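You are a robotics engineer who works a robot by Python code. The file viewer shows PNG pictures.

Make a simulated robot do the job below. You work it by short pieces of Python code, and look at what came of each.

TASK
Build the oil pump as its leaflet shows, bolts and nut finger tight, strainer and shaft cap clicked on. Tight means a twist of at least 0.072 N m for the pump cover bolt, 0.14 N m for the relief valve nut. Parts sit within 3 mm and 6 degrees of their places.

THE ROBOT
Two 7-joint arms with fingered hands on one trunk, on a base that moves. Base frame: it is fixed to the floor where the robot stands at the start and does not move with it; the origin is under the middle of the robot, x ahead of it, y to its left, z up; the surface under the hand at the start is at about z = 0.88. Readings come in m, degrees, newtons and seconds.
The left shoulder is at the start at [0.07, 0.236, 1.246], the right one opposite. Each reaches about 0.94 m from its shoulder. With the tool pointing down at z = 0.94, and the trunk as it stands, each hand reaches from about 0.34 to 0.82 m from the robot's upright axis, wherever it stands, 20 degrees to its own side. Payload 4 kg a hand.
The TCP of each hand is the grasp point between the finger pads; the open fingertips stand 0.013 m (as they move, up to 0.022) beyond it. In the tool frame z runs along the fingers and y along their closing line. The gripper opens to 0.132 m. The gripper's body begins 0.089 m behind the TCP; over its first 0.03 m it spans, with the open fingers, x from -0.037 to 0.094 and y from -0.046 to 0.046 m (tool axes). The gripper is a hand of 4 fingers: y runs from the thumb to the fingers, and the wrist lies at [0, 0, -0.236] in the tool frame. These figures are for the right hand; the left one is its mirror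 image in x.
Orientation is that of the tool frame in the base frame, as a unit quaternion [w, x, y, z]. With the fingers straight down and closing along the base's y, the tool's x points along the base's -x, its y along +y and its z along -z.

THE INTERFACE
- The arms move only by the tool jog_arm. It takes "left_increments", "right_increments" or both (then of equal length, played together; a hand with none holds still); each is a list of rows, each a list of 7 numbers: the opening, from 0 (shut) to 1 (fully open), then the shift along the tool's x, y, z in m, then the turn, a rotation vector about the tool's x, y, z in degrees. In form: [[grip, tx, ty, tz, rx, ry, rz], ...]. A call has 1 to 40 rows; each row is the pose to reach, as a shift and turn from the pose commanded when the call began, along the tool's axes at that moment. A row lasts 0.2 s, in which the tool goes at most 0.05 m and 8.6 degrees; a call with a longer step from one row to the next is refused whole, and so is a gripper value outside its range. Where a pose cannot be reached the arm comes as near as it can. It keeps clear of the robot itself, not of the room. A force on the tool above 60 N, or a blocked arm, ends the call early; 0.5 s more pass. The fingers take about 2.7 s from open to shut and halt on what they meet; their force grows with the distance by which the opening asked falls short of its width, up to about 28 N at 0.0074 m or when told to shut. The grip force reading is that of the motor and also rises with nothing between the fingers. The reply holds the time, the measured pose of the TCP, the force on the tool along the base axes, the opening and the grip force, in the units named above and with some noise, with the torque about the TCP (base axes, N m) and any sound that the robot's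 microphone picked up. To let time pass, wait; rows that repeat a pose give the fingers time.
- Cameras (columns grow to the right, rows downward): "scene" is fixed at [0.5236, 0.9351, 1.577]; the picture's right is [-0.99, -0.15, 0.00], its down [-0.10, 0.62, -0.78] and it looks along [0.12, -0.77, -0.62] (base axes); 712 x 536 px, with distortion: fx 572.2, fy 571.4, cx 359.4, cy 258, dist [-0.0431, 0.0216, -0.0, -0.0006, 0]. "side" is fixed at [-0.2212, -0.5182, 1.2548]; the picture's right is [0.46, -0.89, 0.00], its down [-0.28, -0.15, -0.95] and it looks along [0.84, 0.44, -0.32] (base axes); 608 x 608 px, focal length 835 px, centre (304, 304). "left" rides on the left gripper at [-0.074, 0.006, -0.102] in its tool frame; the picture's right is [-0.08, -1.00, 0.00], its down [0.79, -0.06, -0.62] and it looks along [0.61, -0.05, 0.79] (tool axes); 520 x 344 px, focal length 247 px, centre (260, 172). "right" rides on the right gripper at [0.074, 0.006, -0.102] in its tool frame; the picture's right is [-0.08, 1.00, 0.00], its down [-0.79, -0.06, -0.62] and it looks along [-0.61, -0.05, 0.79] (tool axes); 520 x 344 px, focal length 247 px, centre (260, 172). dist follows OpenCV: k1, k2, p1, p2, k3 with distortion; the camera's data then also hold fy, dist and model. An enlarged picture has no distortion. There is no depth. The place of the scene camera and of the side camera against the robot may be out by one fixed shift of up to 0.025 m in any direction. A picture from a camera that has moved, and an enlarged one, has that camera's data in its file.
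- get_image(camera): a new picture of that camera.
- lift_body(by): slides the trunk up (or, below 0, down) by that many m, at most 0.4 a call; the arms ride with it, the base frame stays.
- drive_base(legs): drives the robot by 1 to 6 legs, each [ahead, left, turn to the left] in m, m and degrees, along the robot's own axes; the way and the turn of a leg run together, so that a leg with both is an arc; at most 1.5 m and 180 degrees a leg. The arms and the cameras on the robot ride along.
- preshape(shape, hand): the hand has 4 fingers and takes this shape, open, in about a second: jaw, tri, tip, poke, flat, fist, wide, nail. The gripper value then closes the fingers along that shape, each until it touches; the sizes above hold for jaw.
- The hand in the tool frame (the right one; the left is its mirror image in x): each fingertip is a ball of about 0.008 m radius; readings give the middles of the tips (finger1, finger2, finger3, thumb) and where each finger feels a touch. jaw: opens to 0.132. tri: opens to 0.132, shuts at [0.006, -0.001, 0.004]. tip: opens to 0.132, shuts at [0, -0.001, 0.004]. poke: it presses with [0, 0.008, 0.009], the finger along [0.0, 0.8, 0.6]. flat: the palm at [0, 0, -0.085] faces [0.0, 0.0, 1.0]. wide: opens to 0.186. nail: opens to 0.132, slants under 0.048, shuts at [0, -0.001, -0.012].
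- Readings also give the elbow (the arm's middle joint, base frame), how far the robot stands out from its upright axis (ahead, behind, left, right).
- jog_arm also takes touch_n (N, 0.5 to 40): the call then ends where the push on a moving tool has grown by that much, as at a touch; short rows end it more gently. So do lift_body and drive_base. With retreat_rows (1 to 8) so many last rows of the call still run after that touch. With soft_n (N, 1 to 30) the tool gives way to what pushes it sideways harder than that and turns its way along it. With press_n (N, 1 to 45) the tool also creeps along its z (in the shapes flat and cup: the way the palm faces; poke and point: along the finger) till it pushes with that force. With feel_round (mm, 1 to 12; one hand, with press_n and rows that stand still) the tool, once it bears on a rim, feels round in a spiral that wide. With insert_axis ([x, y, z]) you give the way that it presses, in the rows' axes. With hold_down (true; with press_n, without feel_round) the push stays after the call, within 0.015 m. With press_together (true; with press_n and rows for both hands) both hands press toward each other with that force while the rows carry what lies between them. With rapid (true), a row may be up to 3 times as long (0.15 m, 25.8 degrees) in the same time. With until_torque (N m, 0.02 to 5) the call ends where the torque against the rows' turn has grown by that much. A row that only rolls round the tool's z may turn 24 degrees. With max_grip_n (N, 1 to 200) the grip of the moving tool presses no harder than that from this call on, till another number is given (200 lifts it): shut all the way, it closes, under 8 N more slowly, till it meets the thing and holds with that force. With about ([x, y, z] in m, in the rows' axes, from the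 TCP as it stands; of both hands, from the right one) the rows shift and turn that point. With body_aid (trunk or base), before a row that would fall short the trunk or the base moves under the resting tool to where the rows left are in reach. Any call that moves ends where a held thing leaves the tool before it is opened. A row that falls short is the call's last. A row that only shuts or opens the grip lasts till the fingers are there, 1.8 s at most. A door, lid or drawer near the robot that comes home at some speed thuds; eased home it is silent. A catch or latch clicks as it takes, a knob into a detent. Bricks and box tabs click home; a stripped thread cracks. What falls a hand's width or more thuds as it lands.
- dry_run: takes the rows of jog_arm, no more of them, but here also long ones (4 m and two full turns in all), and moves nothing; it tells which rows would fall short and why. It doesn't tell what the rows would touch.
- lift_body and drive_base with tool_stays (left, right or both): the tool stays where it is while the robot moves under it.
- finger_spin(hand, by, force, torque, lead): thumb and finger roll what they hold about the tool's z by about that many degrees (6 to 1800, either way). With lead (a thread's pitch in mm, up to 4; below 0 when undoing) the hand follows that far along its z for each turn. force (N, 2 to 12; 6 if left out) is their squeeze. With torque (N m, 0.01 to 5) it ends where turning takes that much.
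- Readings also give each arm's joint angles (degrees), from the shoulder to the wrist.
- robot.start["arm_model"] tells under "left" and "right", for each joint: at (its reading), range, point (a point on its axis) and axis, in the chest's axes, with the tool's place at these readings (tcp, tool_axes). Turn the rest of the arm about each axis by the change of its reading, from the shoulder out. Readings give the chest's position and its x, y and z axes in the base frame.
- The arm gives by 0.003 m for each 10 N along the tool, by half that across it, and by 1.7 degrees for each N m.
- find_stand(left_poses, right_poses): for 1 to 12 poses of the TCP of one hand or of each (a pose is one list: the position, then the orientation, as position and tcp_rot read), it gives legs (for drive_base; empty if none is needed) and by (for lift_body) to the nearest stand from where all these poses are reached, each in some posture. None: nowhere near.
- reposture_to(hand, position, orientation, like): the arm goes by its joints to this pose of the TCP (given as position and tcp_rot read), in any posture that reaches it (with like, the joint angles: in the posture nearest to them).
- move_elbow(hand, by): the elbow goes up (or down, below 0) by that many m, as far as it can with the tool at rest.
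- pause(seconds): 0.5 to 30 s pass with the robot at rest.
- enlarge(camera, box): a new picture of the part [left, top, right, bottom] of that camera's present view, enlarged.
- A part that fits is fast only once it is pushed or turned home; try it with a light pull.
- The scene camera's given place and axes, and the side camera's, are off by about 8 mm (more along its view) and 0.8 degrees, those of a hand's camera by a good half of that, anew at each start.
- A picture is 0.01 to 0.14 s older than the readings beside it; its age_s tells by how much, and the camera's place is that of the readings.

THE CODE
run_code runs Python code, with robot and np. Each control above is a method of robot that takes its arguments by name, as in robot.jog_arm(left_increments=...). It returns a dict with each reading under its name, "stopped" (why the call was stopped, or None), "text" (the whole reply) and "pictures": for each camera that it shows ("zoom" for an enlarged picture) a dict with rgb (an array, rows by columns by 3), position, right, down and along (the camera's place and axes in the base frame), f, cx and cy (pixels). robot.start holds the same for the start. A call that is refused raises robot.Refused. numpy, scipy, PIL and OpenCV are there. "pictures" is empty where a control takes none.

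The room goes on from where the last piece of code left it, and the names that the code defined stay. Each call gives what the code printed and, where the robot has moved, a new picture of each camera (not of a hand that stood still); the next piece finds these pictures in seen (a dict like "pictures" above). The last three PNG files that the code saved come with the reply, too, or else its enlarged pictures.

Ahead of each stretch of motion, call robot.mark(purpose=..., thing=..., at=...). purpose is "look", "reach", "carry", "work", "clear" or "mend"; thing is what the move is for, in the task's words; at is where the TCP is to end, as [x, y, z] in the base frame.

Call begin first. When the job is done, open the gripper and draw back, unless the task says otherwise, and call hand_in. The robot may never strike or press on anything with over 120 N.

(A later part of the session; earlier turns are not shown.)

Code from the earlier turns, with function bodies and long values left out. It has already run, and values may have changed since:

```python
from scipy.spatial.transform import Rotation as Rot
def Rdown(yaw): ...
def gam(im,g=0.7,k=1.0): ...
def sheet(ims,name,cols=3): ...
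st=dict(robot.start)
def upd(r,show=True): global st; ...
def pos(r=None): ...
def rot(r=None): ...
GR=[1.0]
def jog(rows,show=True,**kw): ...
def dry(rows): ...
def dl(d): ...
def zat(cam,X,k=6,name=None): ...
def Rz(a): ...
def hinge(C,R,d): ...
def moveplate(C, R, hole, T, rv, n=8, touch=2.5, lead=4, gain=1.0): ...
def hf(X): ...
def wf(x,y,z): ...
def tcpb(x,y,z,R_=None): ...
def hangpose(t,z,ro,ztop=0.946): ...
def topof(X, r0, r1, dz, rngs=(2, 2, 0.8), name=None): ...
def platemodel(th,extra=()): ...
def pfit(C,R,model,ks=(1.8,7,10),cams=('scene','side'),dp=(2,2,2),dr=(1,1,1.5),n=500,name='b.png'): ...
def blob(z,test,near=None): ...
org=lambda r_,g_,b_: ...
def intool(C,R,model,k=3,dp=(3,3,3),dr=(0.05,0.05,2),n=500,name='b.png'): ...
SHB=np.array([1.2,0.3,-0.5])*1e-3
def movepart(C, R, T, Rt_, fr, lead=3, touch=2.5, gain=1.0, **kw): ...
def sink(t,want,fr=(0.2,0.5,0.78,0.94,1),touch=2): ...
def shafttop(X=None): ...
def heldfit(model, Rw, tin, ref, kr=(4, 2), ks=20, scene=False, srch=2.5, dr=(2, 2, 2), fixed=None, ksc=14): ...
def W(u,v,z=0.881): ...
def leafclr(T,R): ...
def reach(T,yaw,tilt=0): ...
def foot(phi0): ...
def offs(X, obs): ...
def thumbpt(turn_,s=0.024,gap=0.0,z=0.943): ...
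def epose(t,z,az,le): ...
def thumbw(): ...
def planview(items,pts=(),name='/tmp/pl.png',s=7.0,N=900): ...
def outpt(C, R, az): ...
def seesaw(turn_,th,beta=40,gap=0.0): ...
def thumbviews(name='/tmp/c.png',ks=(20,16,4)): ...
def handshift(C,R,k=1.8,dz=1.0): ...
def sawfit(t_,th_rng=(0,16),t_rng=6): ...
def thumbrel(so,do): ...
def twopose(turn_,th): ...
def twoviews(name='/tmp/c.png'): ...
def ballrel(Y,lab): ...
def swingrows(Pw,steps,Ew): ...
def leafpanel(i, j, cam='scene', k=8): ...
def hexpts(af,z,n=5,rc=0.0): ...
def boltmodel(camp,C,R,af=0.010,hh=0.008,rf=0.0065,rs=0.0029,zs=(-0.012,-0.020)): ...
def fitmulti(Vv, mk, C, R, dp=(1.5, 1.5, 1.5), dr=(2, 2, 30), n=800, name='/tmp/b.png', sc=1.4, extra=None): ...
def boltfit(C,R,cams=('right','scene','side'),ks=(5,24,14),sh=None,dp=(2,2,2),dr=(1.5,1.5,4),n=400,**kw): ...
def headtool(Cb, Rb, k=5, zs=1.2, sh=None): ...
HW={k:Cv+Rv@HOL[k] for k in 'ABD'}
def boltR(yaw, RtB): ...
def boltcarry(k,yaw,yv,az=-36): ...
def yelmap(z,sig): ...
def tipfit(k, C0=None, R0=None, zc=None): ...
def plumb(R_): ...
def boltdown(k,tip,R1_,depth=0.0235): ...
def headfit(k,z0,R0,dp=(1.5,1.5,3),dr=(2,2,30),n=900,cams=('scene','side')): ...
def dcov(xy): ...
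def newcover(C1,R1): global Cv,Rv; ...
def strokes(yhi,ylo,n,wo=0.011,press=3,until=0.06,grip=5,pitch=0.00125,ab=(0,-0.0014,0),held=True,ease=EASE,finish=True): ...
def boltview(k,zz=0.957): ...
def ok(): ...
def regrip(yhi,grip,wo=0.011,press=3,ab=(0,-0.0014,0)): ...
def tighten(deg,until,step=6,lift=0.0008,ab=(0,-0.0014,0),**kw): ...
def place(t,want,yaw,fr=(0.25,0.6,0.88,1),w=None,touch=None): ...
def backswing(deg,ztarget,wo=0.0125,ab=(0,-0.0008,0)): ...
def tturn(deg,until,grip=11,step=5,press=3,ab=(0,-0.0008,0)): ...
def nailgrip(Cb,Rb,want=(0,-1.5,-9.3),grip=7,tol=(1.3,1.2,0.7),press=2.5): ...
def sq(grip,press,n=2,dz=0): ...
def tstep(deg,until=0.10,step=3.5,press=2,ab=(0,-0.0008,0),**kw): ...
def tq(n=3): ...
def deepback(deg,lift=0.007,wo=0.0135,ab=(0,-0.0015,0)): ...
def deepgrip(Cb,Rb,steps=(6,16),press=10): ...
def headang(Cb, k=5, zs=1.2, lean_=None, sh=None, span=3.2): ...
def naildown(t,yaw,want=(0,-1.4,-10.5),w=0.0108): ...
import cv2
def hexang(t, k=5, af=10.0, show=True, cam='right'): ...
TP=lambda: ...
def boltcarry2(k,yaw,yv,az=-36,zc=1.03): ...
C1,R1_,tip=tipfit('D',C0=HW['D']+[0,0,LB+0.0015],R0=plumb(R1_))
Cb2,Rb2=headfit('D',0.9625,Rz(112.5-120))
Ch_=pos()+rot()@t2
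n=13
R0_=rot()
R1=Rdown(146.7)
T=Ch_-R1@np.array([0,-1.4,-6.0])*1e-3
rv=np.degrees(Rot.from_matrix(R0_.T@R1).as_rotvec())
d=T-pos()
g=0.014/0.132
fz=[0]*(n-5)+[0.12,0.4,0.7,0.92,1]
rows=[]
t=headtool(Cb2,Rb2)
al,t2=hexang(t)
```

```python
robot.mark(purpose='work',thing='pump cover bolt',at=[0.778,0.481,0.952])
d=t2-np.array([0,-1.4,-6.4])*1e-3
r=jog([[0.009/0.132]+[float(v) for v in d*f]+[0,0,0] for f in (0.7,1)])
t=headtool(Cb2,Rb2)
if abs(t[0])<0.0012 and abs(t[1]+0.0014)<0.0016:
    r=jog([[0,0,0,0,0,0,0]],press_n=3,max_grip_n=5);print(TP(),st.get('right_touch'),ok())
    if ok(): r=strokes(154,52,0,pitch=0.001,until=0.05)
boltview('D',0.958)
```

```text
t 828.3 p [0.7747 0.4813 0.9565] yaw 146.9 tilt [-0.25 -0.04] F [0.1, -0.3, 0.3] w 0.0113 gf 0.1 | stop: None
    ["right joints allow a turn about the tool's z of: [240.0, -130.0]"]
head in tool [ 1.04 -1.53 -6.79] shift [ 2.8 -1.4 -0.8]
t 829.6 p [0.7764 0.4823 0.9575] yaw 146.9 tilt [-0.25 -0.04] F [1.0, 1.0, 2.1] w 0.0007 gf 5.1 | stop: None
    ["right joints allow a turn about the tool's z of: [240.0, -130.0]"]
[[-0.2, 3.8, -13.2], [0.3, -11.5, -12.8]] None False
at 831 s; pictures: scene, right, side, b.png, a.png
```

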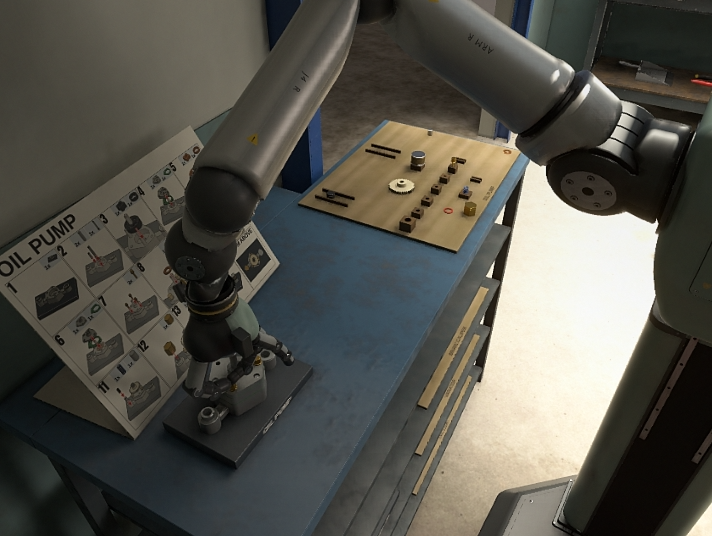

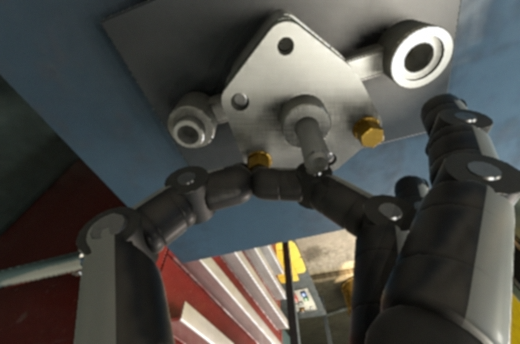

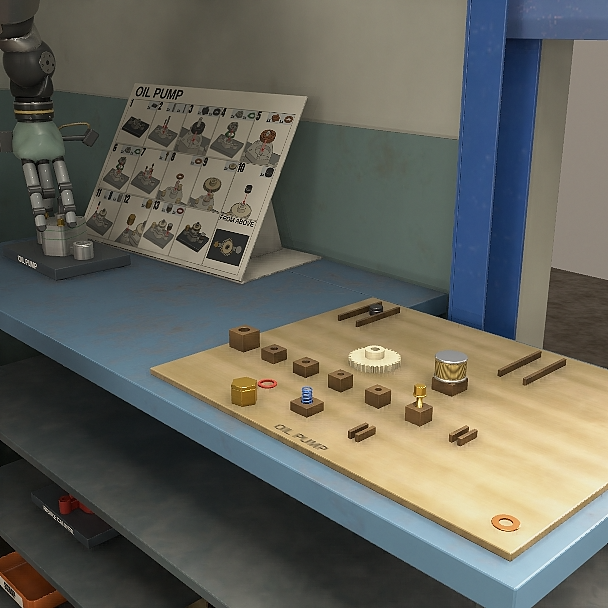

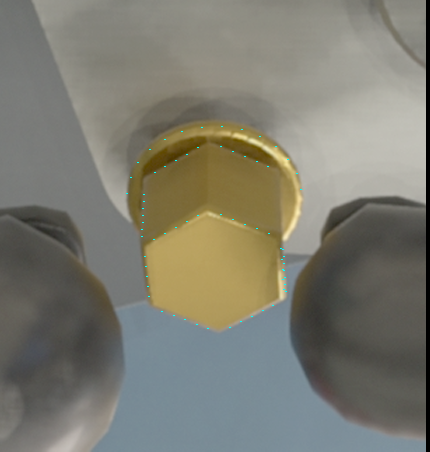

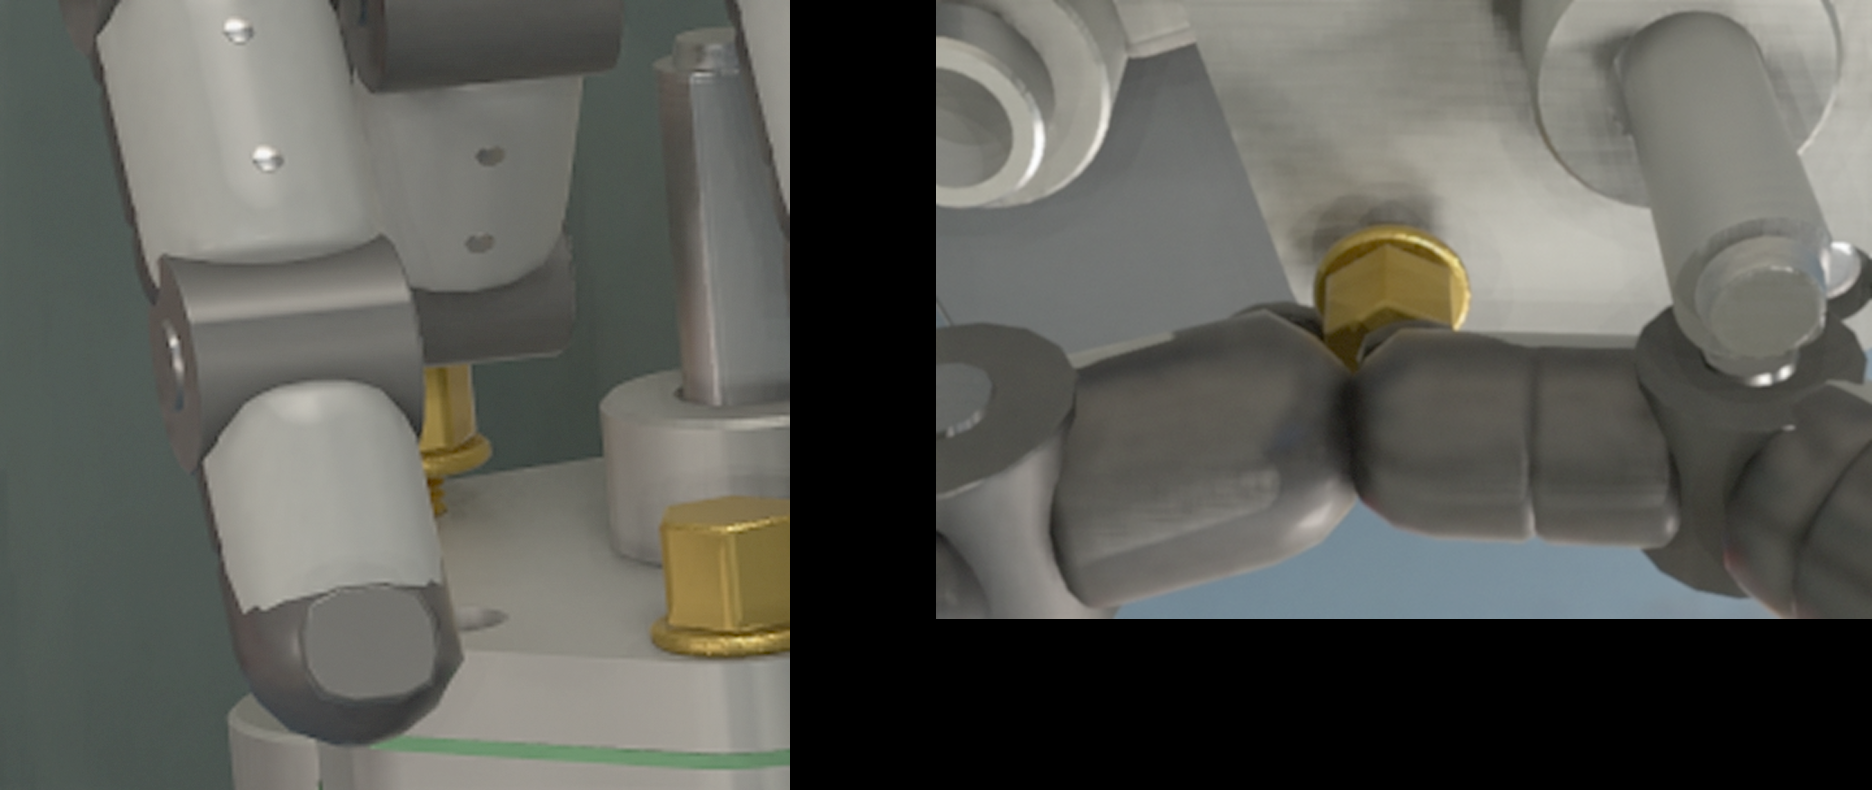

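```python
robot.mark(purpose='mend',thing='pump cover bolt',at=[0.7765,0.4805,0.9545])
g=0.0105/0.132
r=jog([[g,0,0,-0.0005,0,0,0],[g,0.0003,0,0.0005,0,0,0],[g,0.0006,0,0.002,0,0,0]])
t=headtool(Cb2,Rb2);al,t2=hexang(t);print(TP())
```

```text
t 833.1 p [0.7754 0.4813 0.9537] yaw 146.9 tilt [-0.25 -0.04] F [-0.3, -0.1, -0.7] w 0.0105 gf 0.0 | stop: None
    ["right joints allow a turn about the tool's z of: [240.0, -130.0]"]
head in tool [ 0.7  -1.43 -9.7 ] shift [ 2.5 -1.5 -0.9]
aligned yaw mod60 26.6 lag -0.3 tool [ 0.69 -1.48 -9.7 ]
[[-0.3, 12.9, -11.5], [-0.2, -14.7, -12.9]]
at 833 s; pictures: scene, right, side, b.png
```

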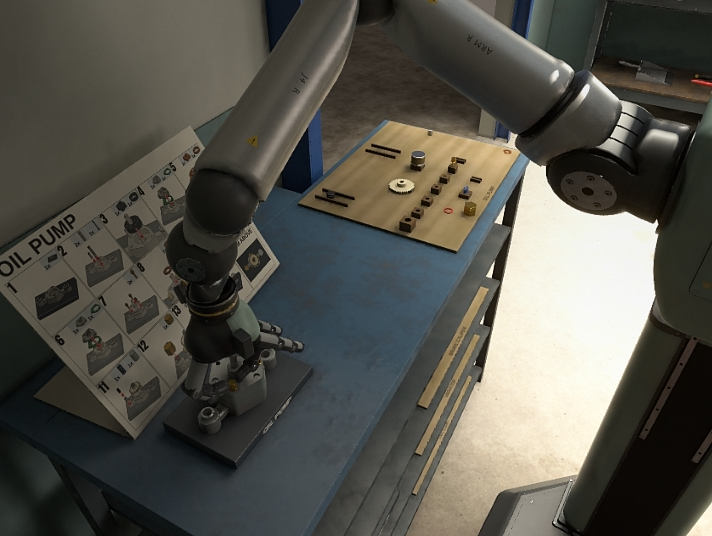

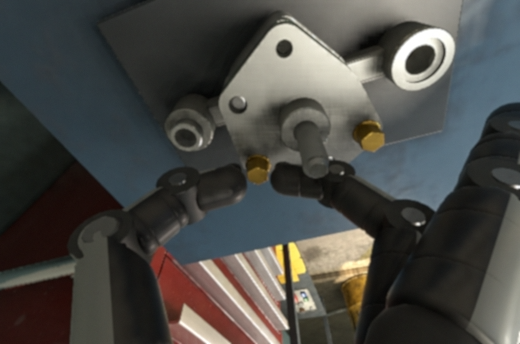

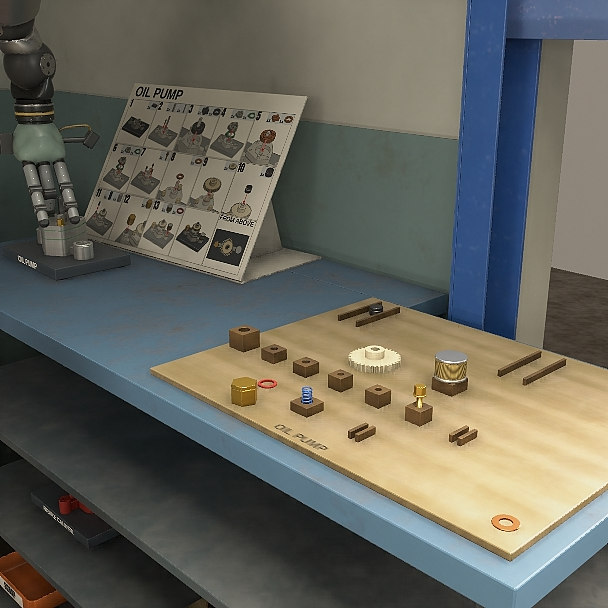

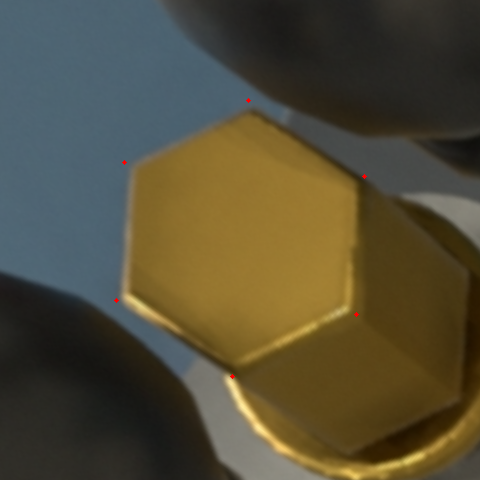

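```python
robot.mark(purpose='work',thing='pump cover bolt',at=[0.778,0.481,0.951])
r=jog([[0,0,0,0,0,0,0]],press_n=3,max_grip_n=5);print(TP(),st.get('right_touch'),ok())
if ok(): r=strokes(154,52,0,pitch=0.001,until=0.05);print(ok())
boltview('D',0.958)
```

```text
t 834.4 p [0.7755 0.4815 0.9566] yaw 146.9 tilt [-0.11  0.03] F [0.1, -0.3, 7.3] w 0.0041 gf 5.0 | stop: None
    ["right joints allow a turn about the tool's z of: [240.0, -130.0]"]
[[0.3, 8.3, -12.0], [-0.5, -11.9, -12.5]] None False
at 835 s; pictures: scene, right, side, a.png
```

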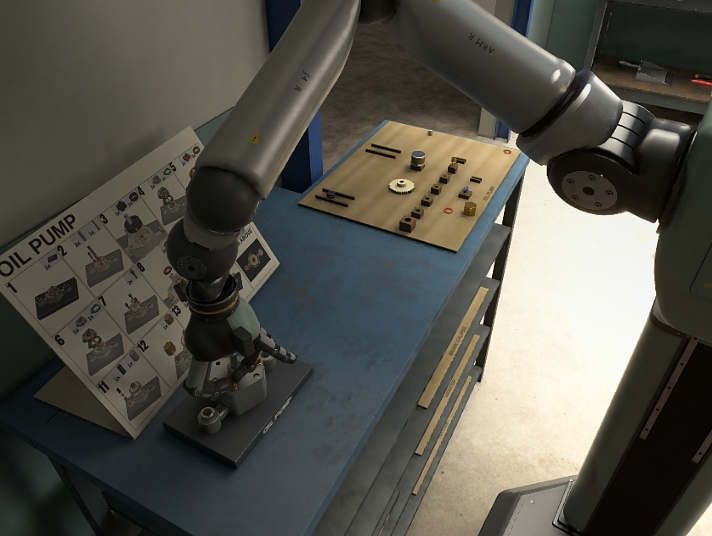

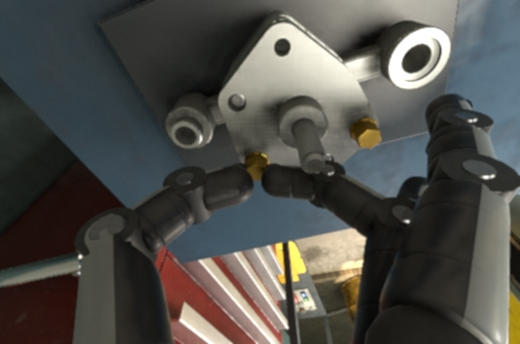

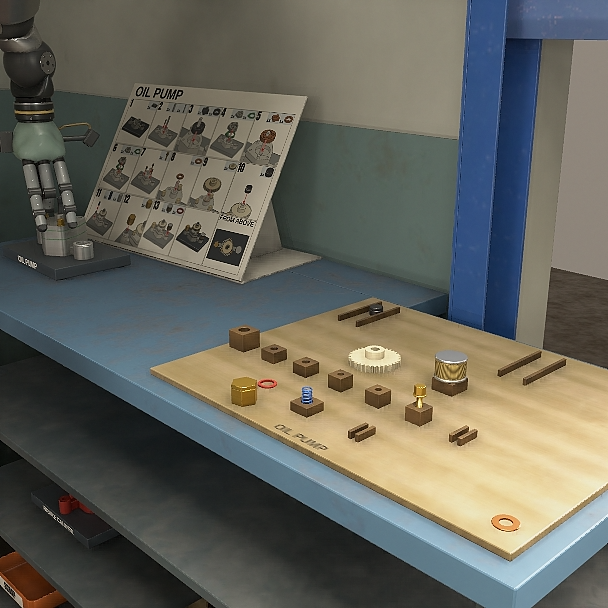

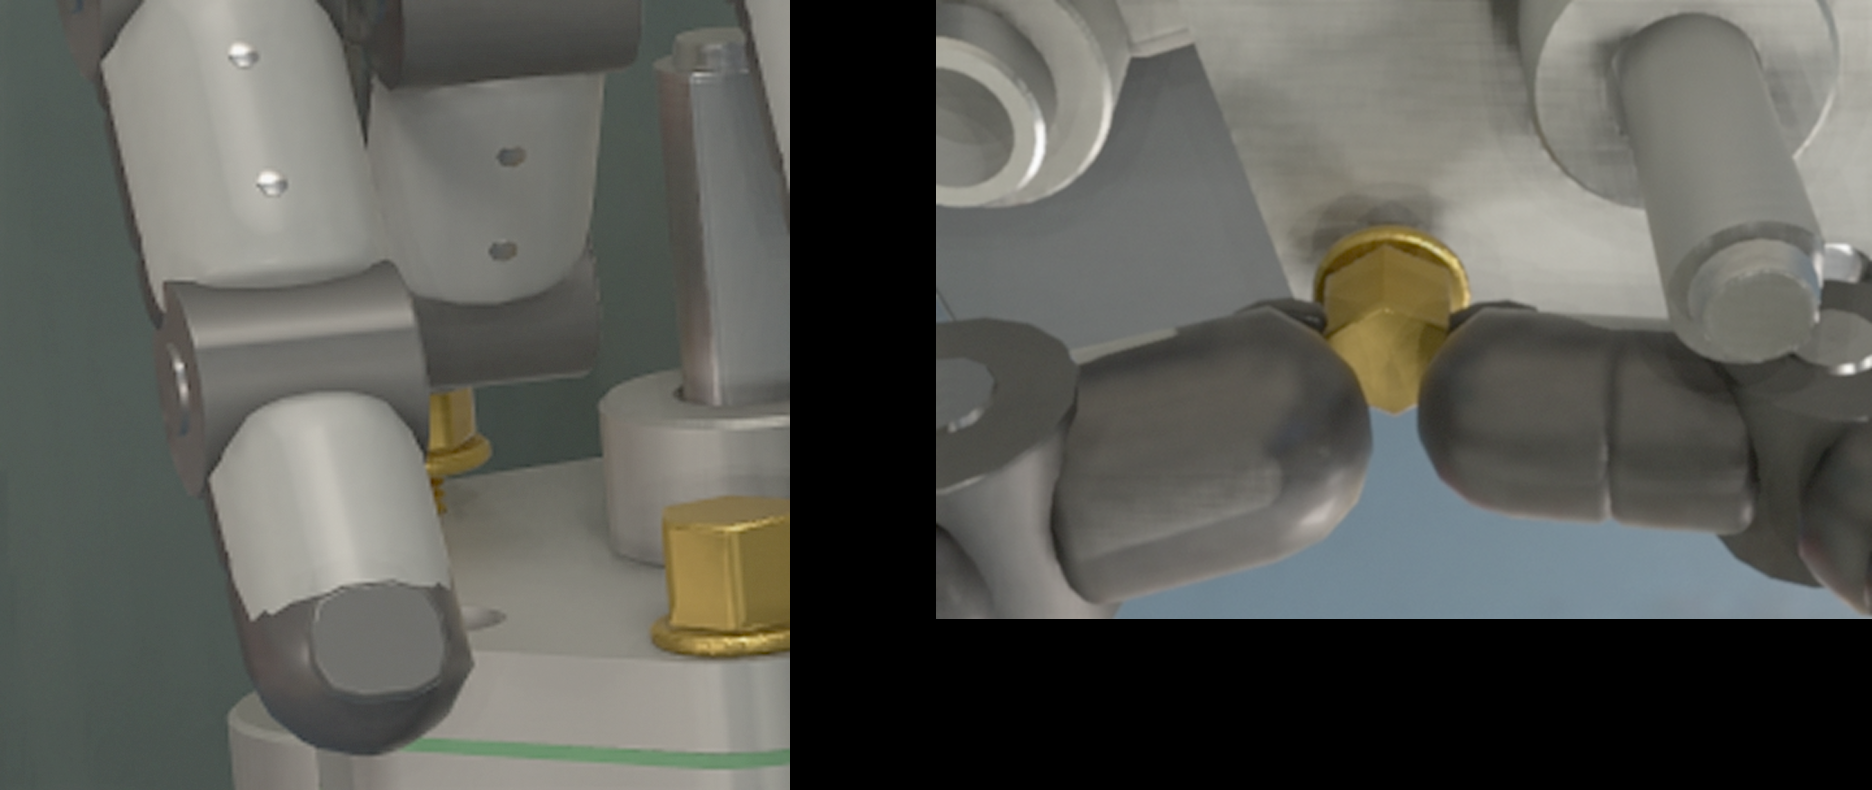

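```python
r=upd(robot.pause(seconds=0.5));print(TP(),st.get('right_touch'),st['right_ft_torque'])
```

```text
t 839.1 p [0.7754 0.4813 0.9564] yaw 146.9 tilt [-0.25 -0.04] F [-0.9, -0.2, 6.0] w 0.0042 gf 5.0 | stop: None
    ['left_mean force: [-0.12, 0.1, 0.06]', 'right_mean force: [0.12, 0.15, 6.45]', 'right_touch: [-, [0.0014, 0.0044, -0.0049], -, [0.0002, -0.0067, -0.0042]]']
[[0.3, 8.3, -12.0], [-0.5, -11.9, -12.5]] [None, [0.0014, 0.0044, -0.0049], None, [0.0002, -0.0067, -0.0042]] [0.04, -0.02, -0.02]
at 839 s; pictures: scene, side
```

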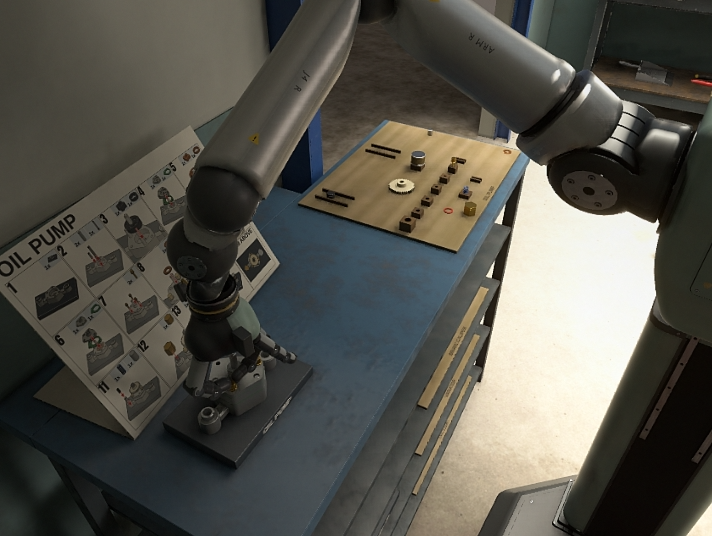

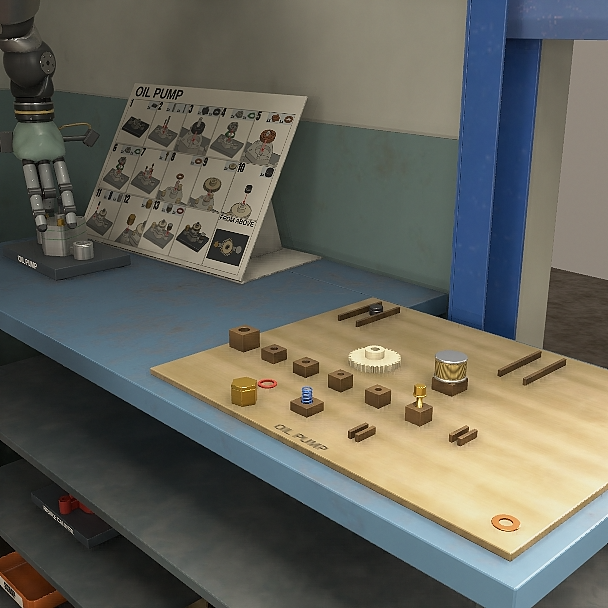

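```python
def ok2():
    tp=np.array(st['right_fingertips'])*1e3;s=tp[1,1]-tp[3,1]
    return (not st['stopped']) and 18.5<s<26 and abs(tp[1,1]+tp[3,1]+3.5)<5
r=strokes(154,52,0,pitch=0.001,until=0.06,press=5);print(ok2())
if ok2(): r=strokes(154,52,1,pitch=0.001,until=0.06,press=5);print(ok2())
def headz(k,z0,R0=None):
    C1,R1=headfit(k,z0,np.eye(3) if R0 is None else R0,dp=(1,1,2),cams=('side','scene'),n=600);return C1,R1
boltview('D',0.958)
```

```text
t 844.1 p [0.7762 0.4815 0.9552] yaw 51.8 tilt [-0.05  0.1 ] F [3.6, -3.3, 4.8] w 0.0014 gf 4.5 | stop: None
    ["right joints allow a turn about the tool's z of: [140.0, -220.0]"]
torque [0.07, 0.05, 0.0] tips [[22.0, 81.0, 2.0], [0.0, 4.0, -14.0], [-23.0, 86.0, 1.0], [-0.0, -10.0, -13.0]]
False
at 845 s; pictures: scene, right, side, a.png
```

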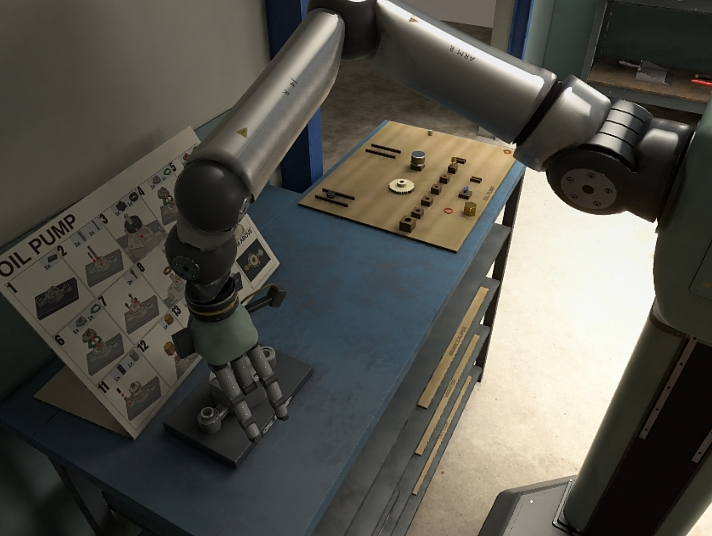

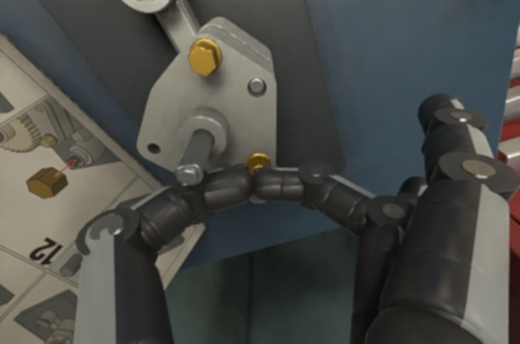

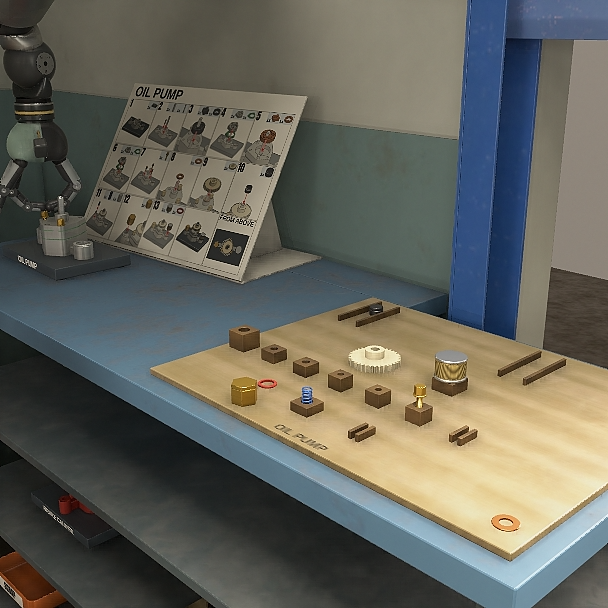

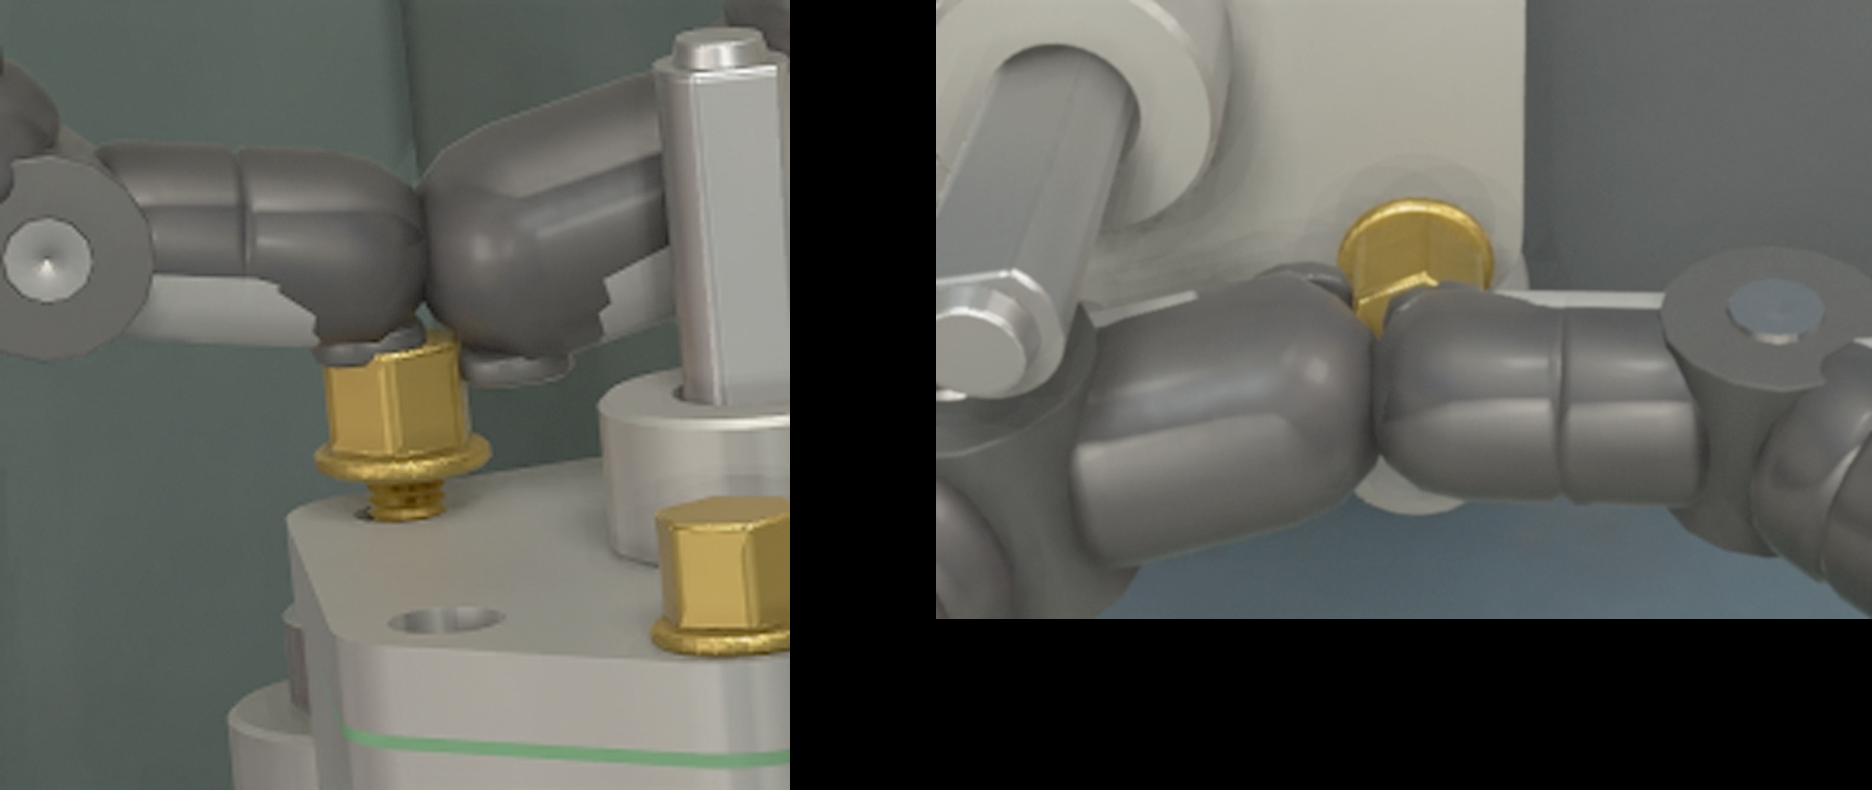

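```python
robot.mark(purpose='work',thing='pump cover bolt',at=[0.776,0.481,0.946])
r=backswing(98,0.9535,wo=0.0125,ab=(0,-0.0014,0))
Cb2,Rb2=headfit('D',0.962,np.eye(3),dp=(1,1,1.5),dr=(1,1,30),cams=('scene','side'))
t=headtool(Cb2,Rb2);al,t2=hexang(t);print(TP())
```

```text
t 849.2 p [0.7759 0.4809 0.9544] yaw 150.2 tilt [-0.03 -0.11] F [-0.1, 0.7, 0.9] w 0.0112 gf 0.0 | stop: None
    ["right joints allow a turn about the tool's z of: [240.0, -130.0]"]
at [-0.13 -0.04 14.  ] lean 3.0 toward 119 turn 15.8
head in tool [-0.39 -1.91 -8.55] shift [ 2.4 -1.7 -0.3]
aligned yaw mod60 40.1 lag 9.9 tool [-0.34 -1.83 -8.55]
[[-0.9, 15.4, -10.5], [-0.4, -15.5, -12.0]]
at 849 s; pictures: scene, right, side, b.png
```

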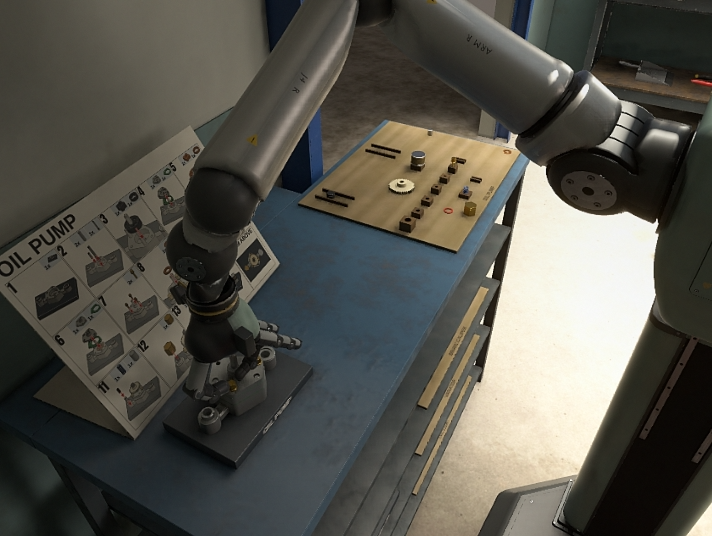

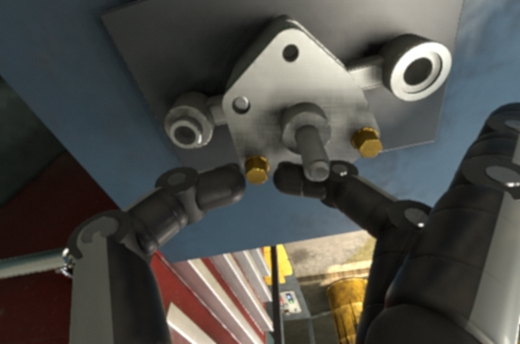

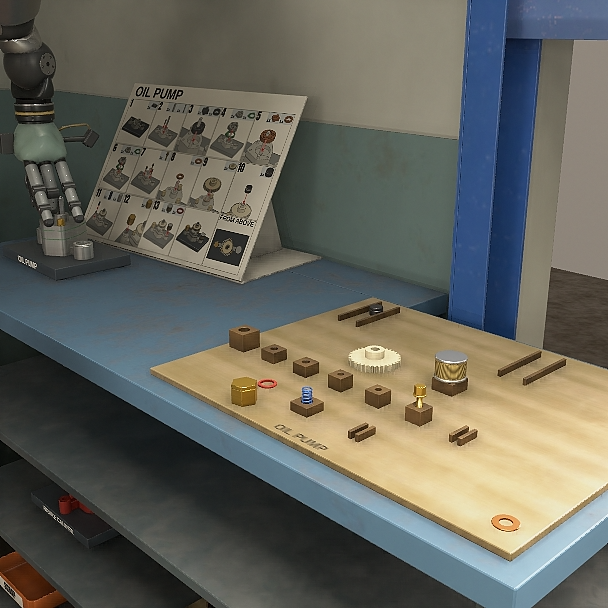

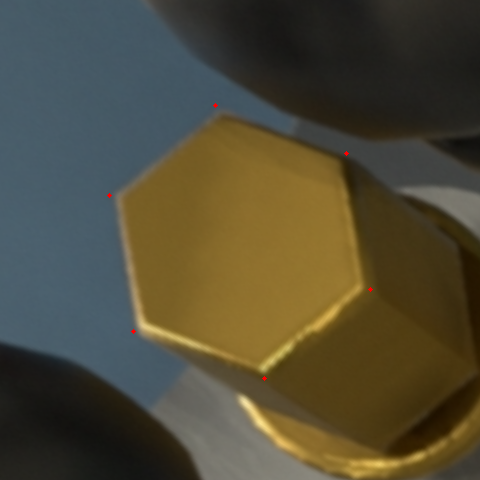

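```python
d=t2-np.array([0,-1.5,-15.0])*1e-3
r=jog([[GR[0],float(d[0]*0.6),float(d[1]*0.6),float(d[2]*f),0,0,0] for f in (0.35,0.8,1)])
t=headtool(Cb2,Rb2)
if abs(t[0])<0.0014 and abs(t[1]+0.0015)<0.0018:
    r=jog([[0,0,0,0,0,0,0]],max_grip_n=5);print(TP(),st.get('right_touch'),ok2())
    t=headtool(Cb2,Rb2)
boltview('D',0.958)
```

```text
t 849.9 p [0.7776 0.4818 0.9475] yaw 150.0 tilt [-0.28 -0.16] F [0.2, 0.2, 0.5] w 0.0112 gf 0.0 | stop: None
    ["right joints allow a turn about the tool's z of: [240.0, -130.0]"]
head in tool [ -0.05  -0.45 -15.5 ] shift [ 1.1 -1.2 -0.3]
t 851.0 p [0.7775 0.4822 0.9489] yaw 150.0 tilt [-0.03 -0.11] F [1.2, 2.1, 0.8] w 0.0029 gf 5.1 | stop: None
    ['left_mean force: [0.07, -0.34, -0.19]', 'right_mean force: [0.28, 0.59, 1.4]', "right joints allow a turn about the tool's z of: [240.0, -130.0]"]
[[-0.3, 8.2, -10.9], [-0.3, -11.0, -12.3]] None True
head in tool [ -0.56   3.17 -14.3 ] shift [ 3.5  1.3 -0.5]
at 854 s; pictures: scene, right, side, b.png, a.png
```

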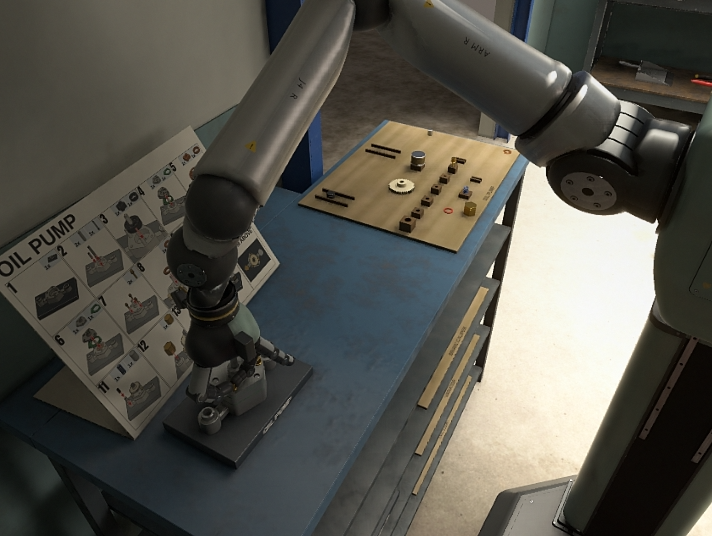

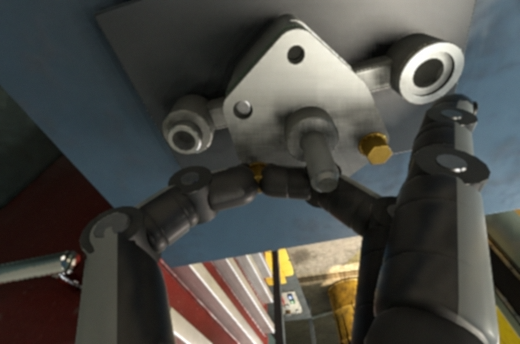

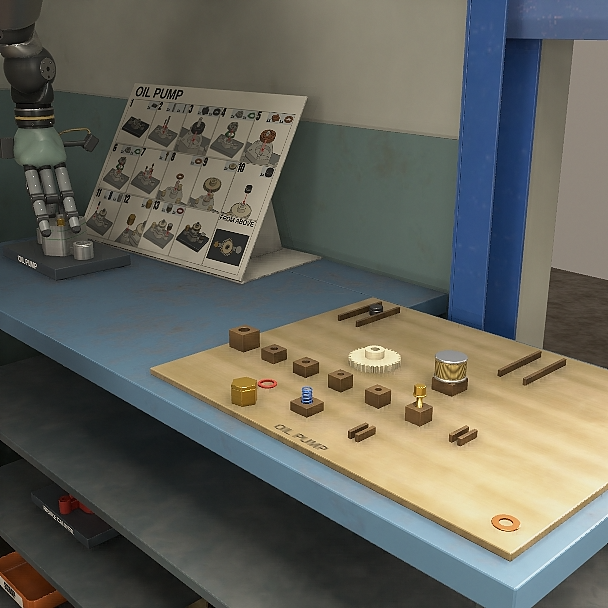

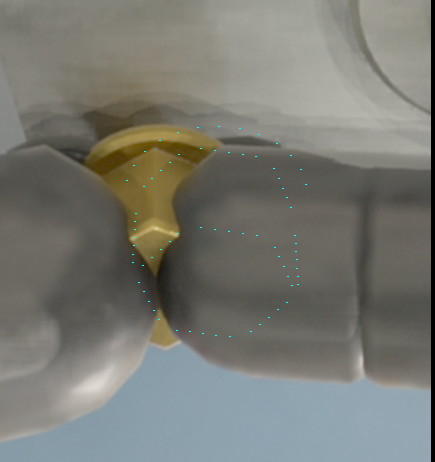

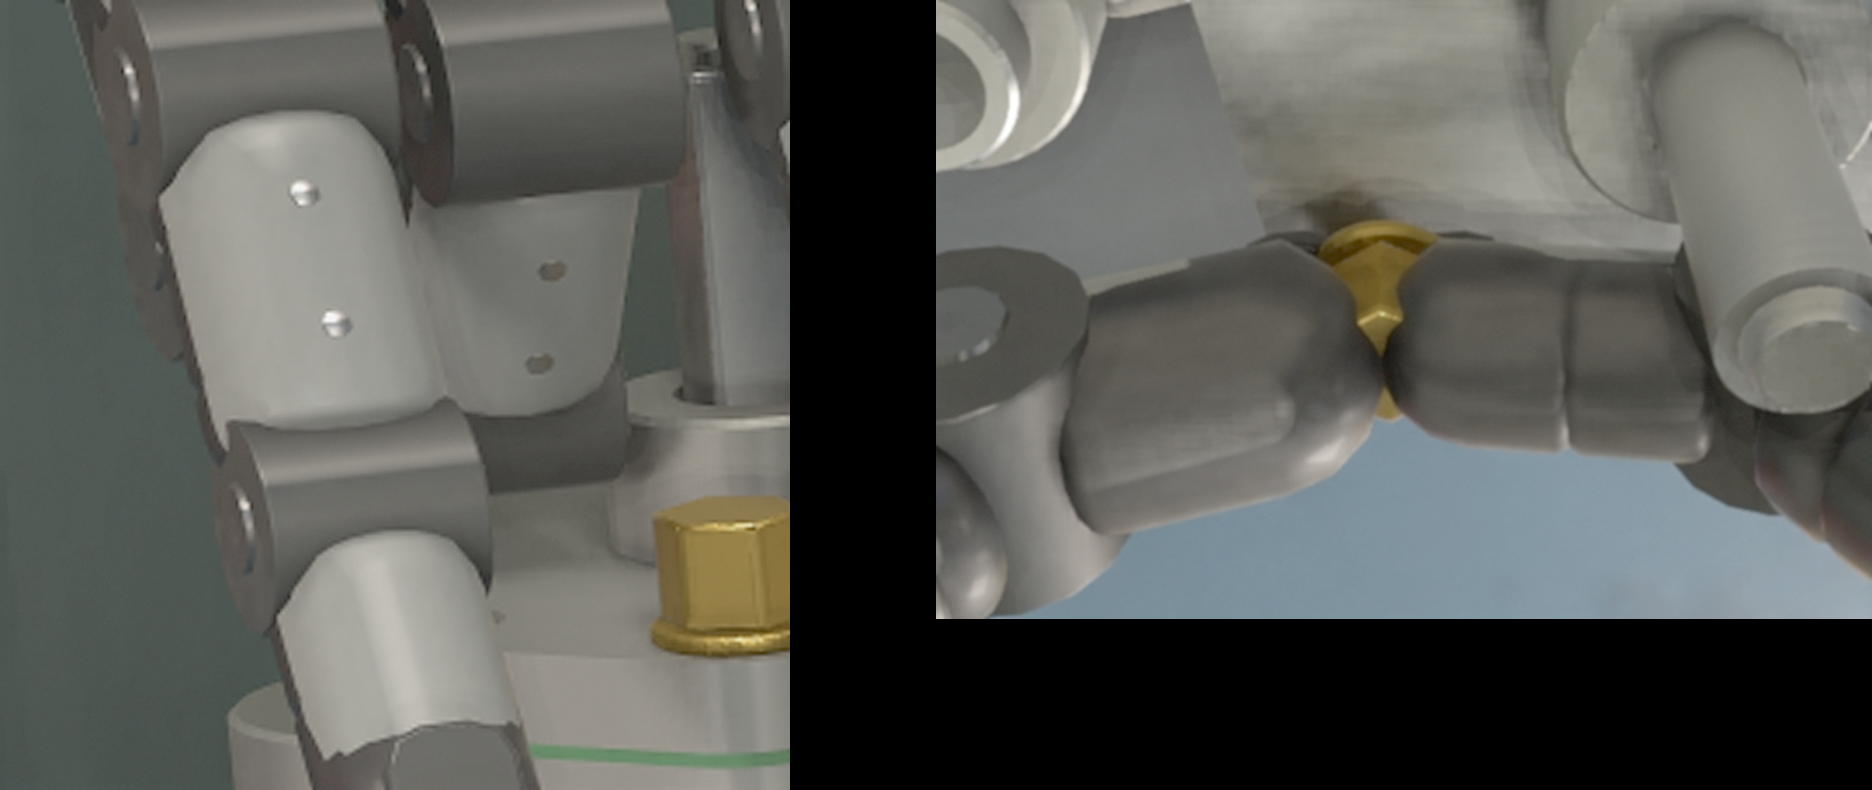

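```python
def ok2():
    tp=np.array(st['right_fingertips'])*1e3;s=tp[1,1]-tp[3,1]
    return (not st['stopped']) and 17.5<s<26 and abs(tp[1,1]+tp[3,1]+3)<5
r=strokes(150,52,1,pitch=0.001,until=0.06,press=2,wo=0.0125,ab=(0,-0.0015,0));print(ok2())
boltview('D',0.958)
```

```text
t 862.7 p [0.7775 0.4831 0.9467] yaw 51.7 tilt [ 0.1  -0.21] F [2.2, -1.3, 1.8] w 0.002 gf 4.9 | stop: None
    ['right_touch: [-, [0.0002, 0.0042, -0.0121], -, [0.0018, -0.0064, -0.0064]]', "right joints allow a turn about the tool's z of: [140.0, -220.0]"]
torque [0.03, -0.02, 0.0] tips [[23.0, 91.0, -3.0], [0.0, 7.0, -12.0], [-23.0, 84.0, 0.0], [-0.0, -12.0, -14.0]]
True
at 863 s; pictures: scene, right, side, a.png
```

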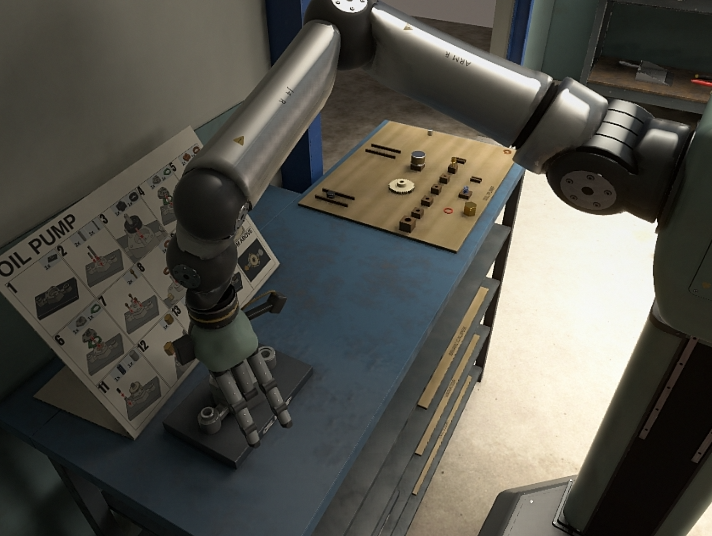

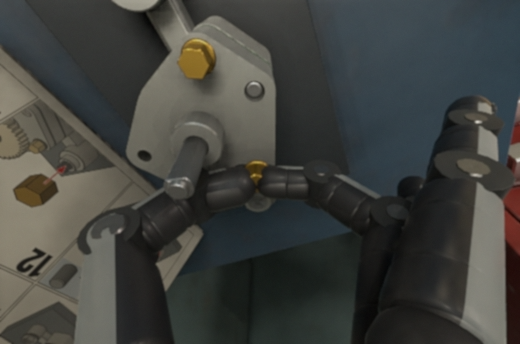

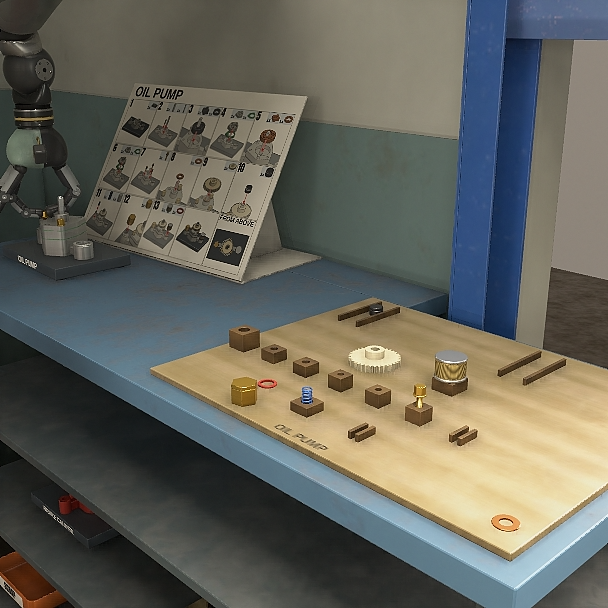

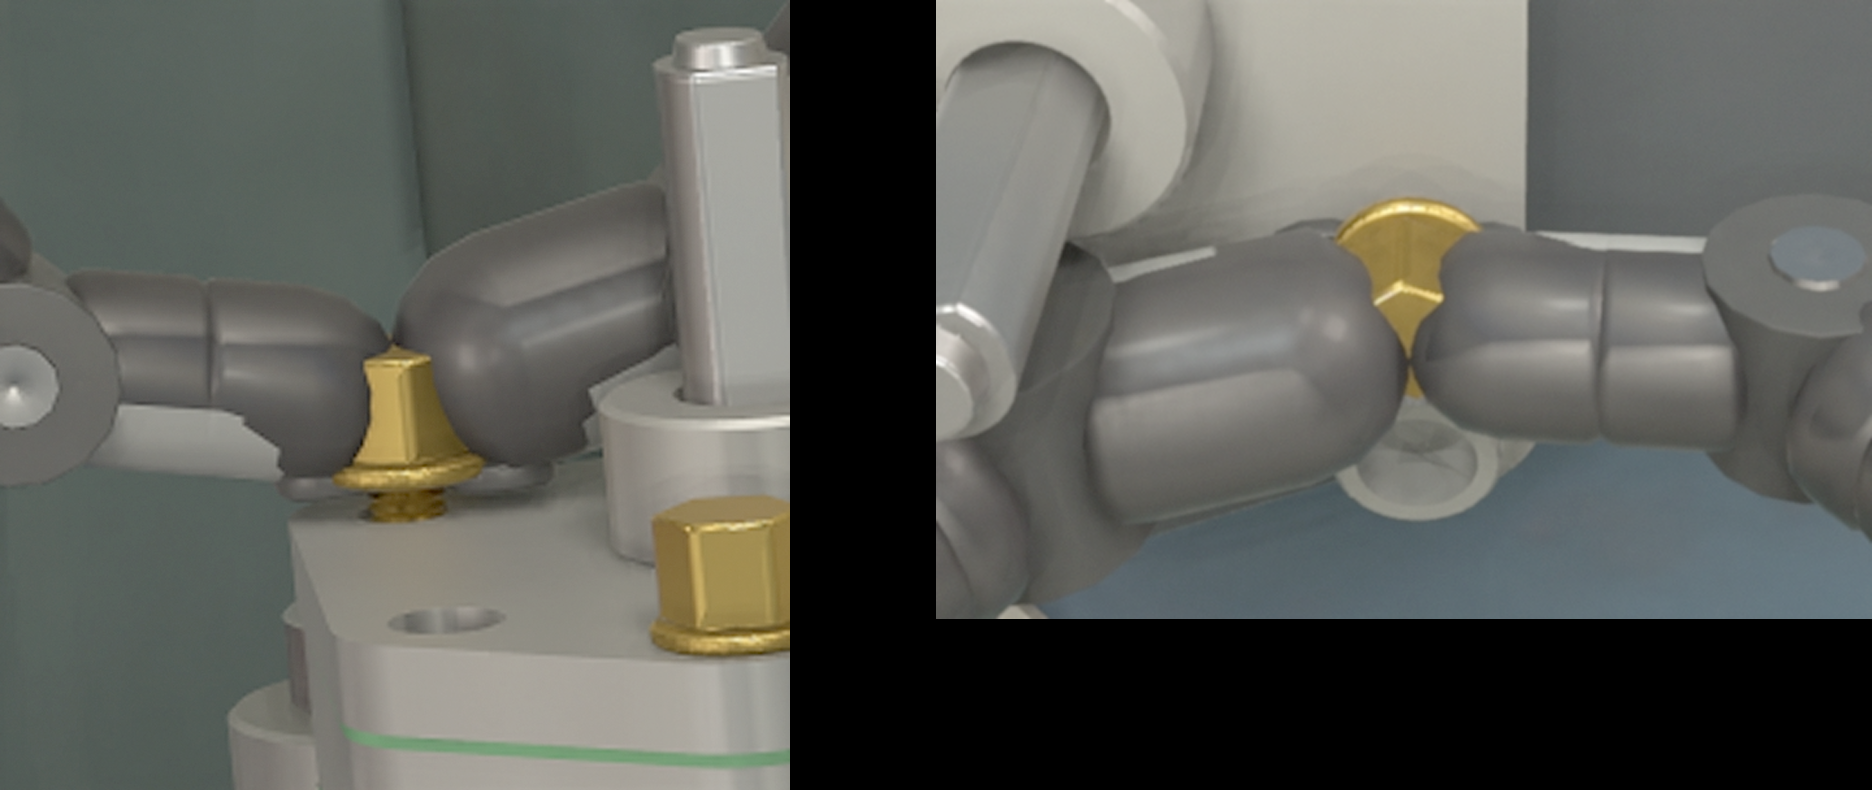

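```python
B1=[]
def watch1(k='B',cams=('side','scene')):
    X=np.r_[HW[k][:2],0.954];zs={c:zat(c,X,kk) for c,kk in (('side',50),('scene',40)) if c in cams};B1.append((st['time_s'],k,zs))
    return [cv2.resize(gam(z['rgb'],0.6),None,fx=0.8,fy=0.8) for z in zs.values()]
ims=watch1()
t1=rot().T@(np.r_[HW['B'][:2],0.9581]-SHB-pos());t1=headtool(np.r_[HW['B'][:2],0.9581],Rz(40));al1,_=hexang(t1)
sheet(ims,'/tmp/a.png',2)
C1,R1_=headfit('B',0.9581,Rz(40),dp=(1,1,1),dr=(1,1,30),cams=('side',))
```

```text
head in tool [ 54.63 -18.83 -11.77] shift [ 1.9  0.2 -0.5]
aligned yaw mod60 9.3 lag 17.6 tool [ 54.58 -18.73 -11.77]
at [ -8.03 -14.98  13.18] lean 2.2 toward -128 turn 38.4
at 863 s; pictures: a.png, b.png
```

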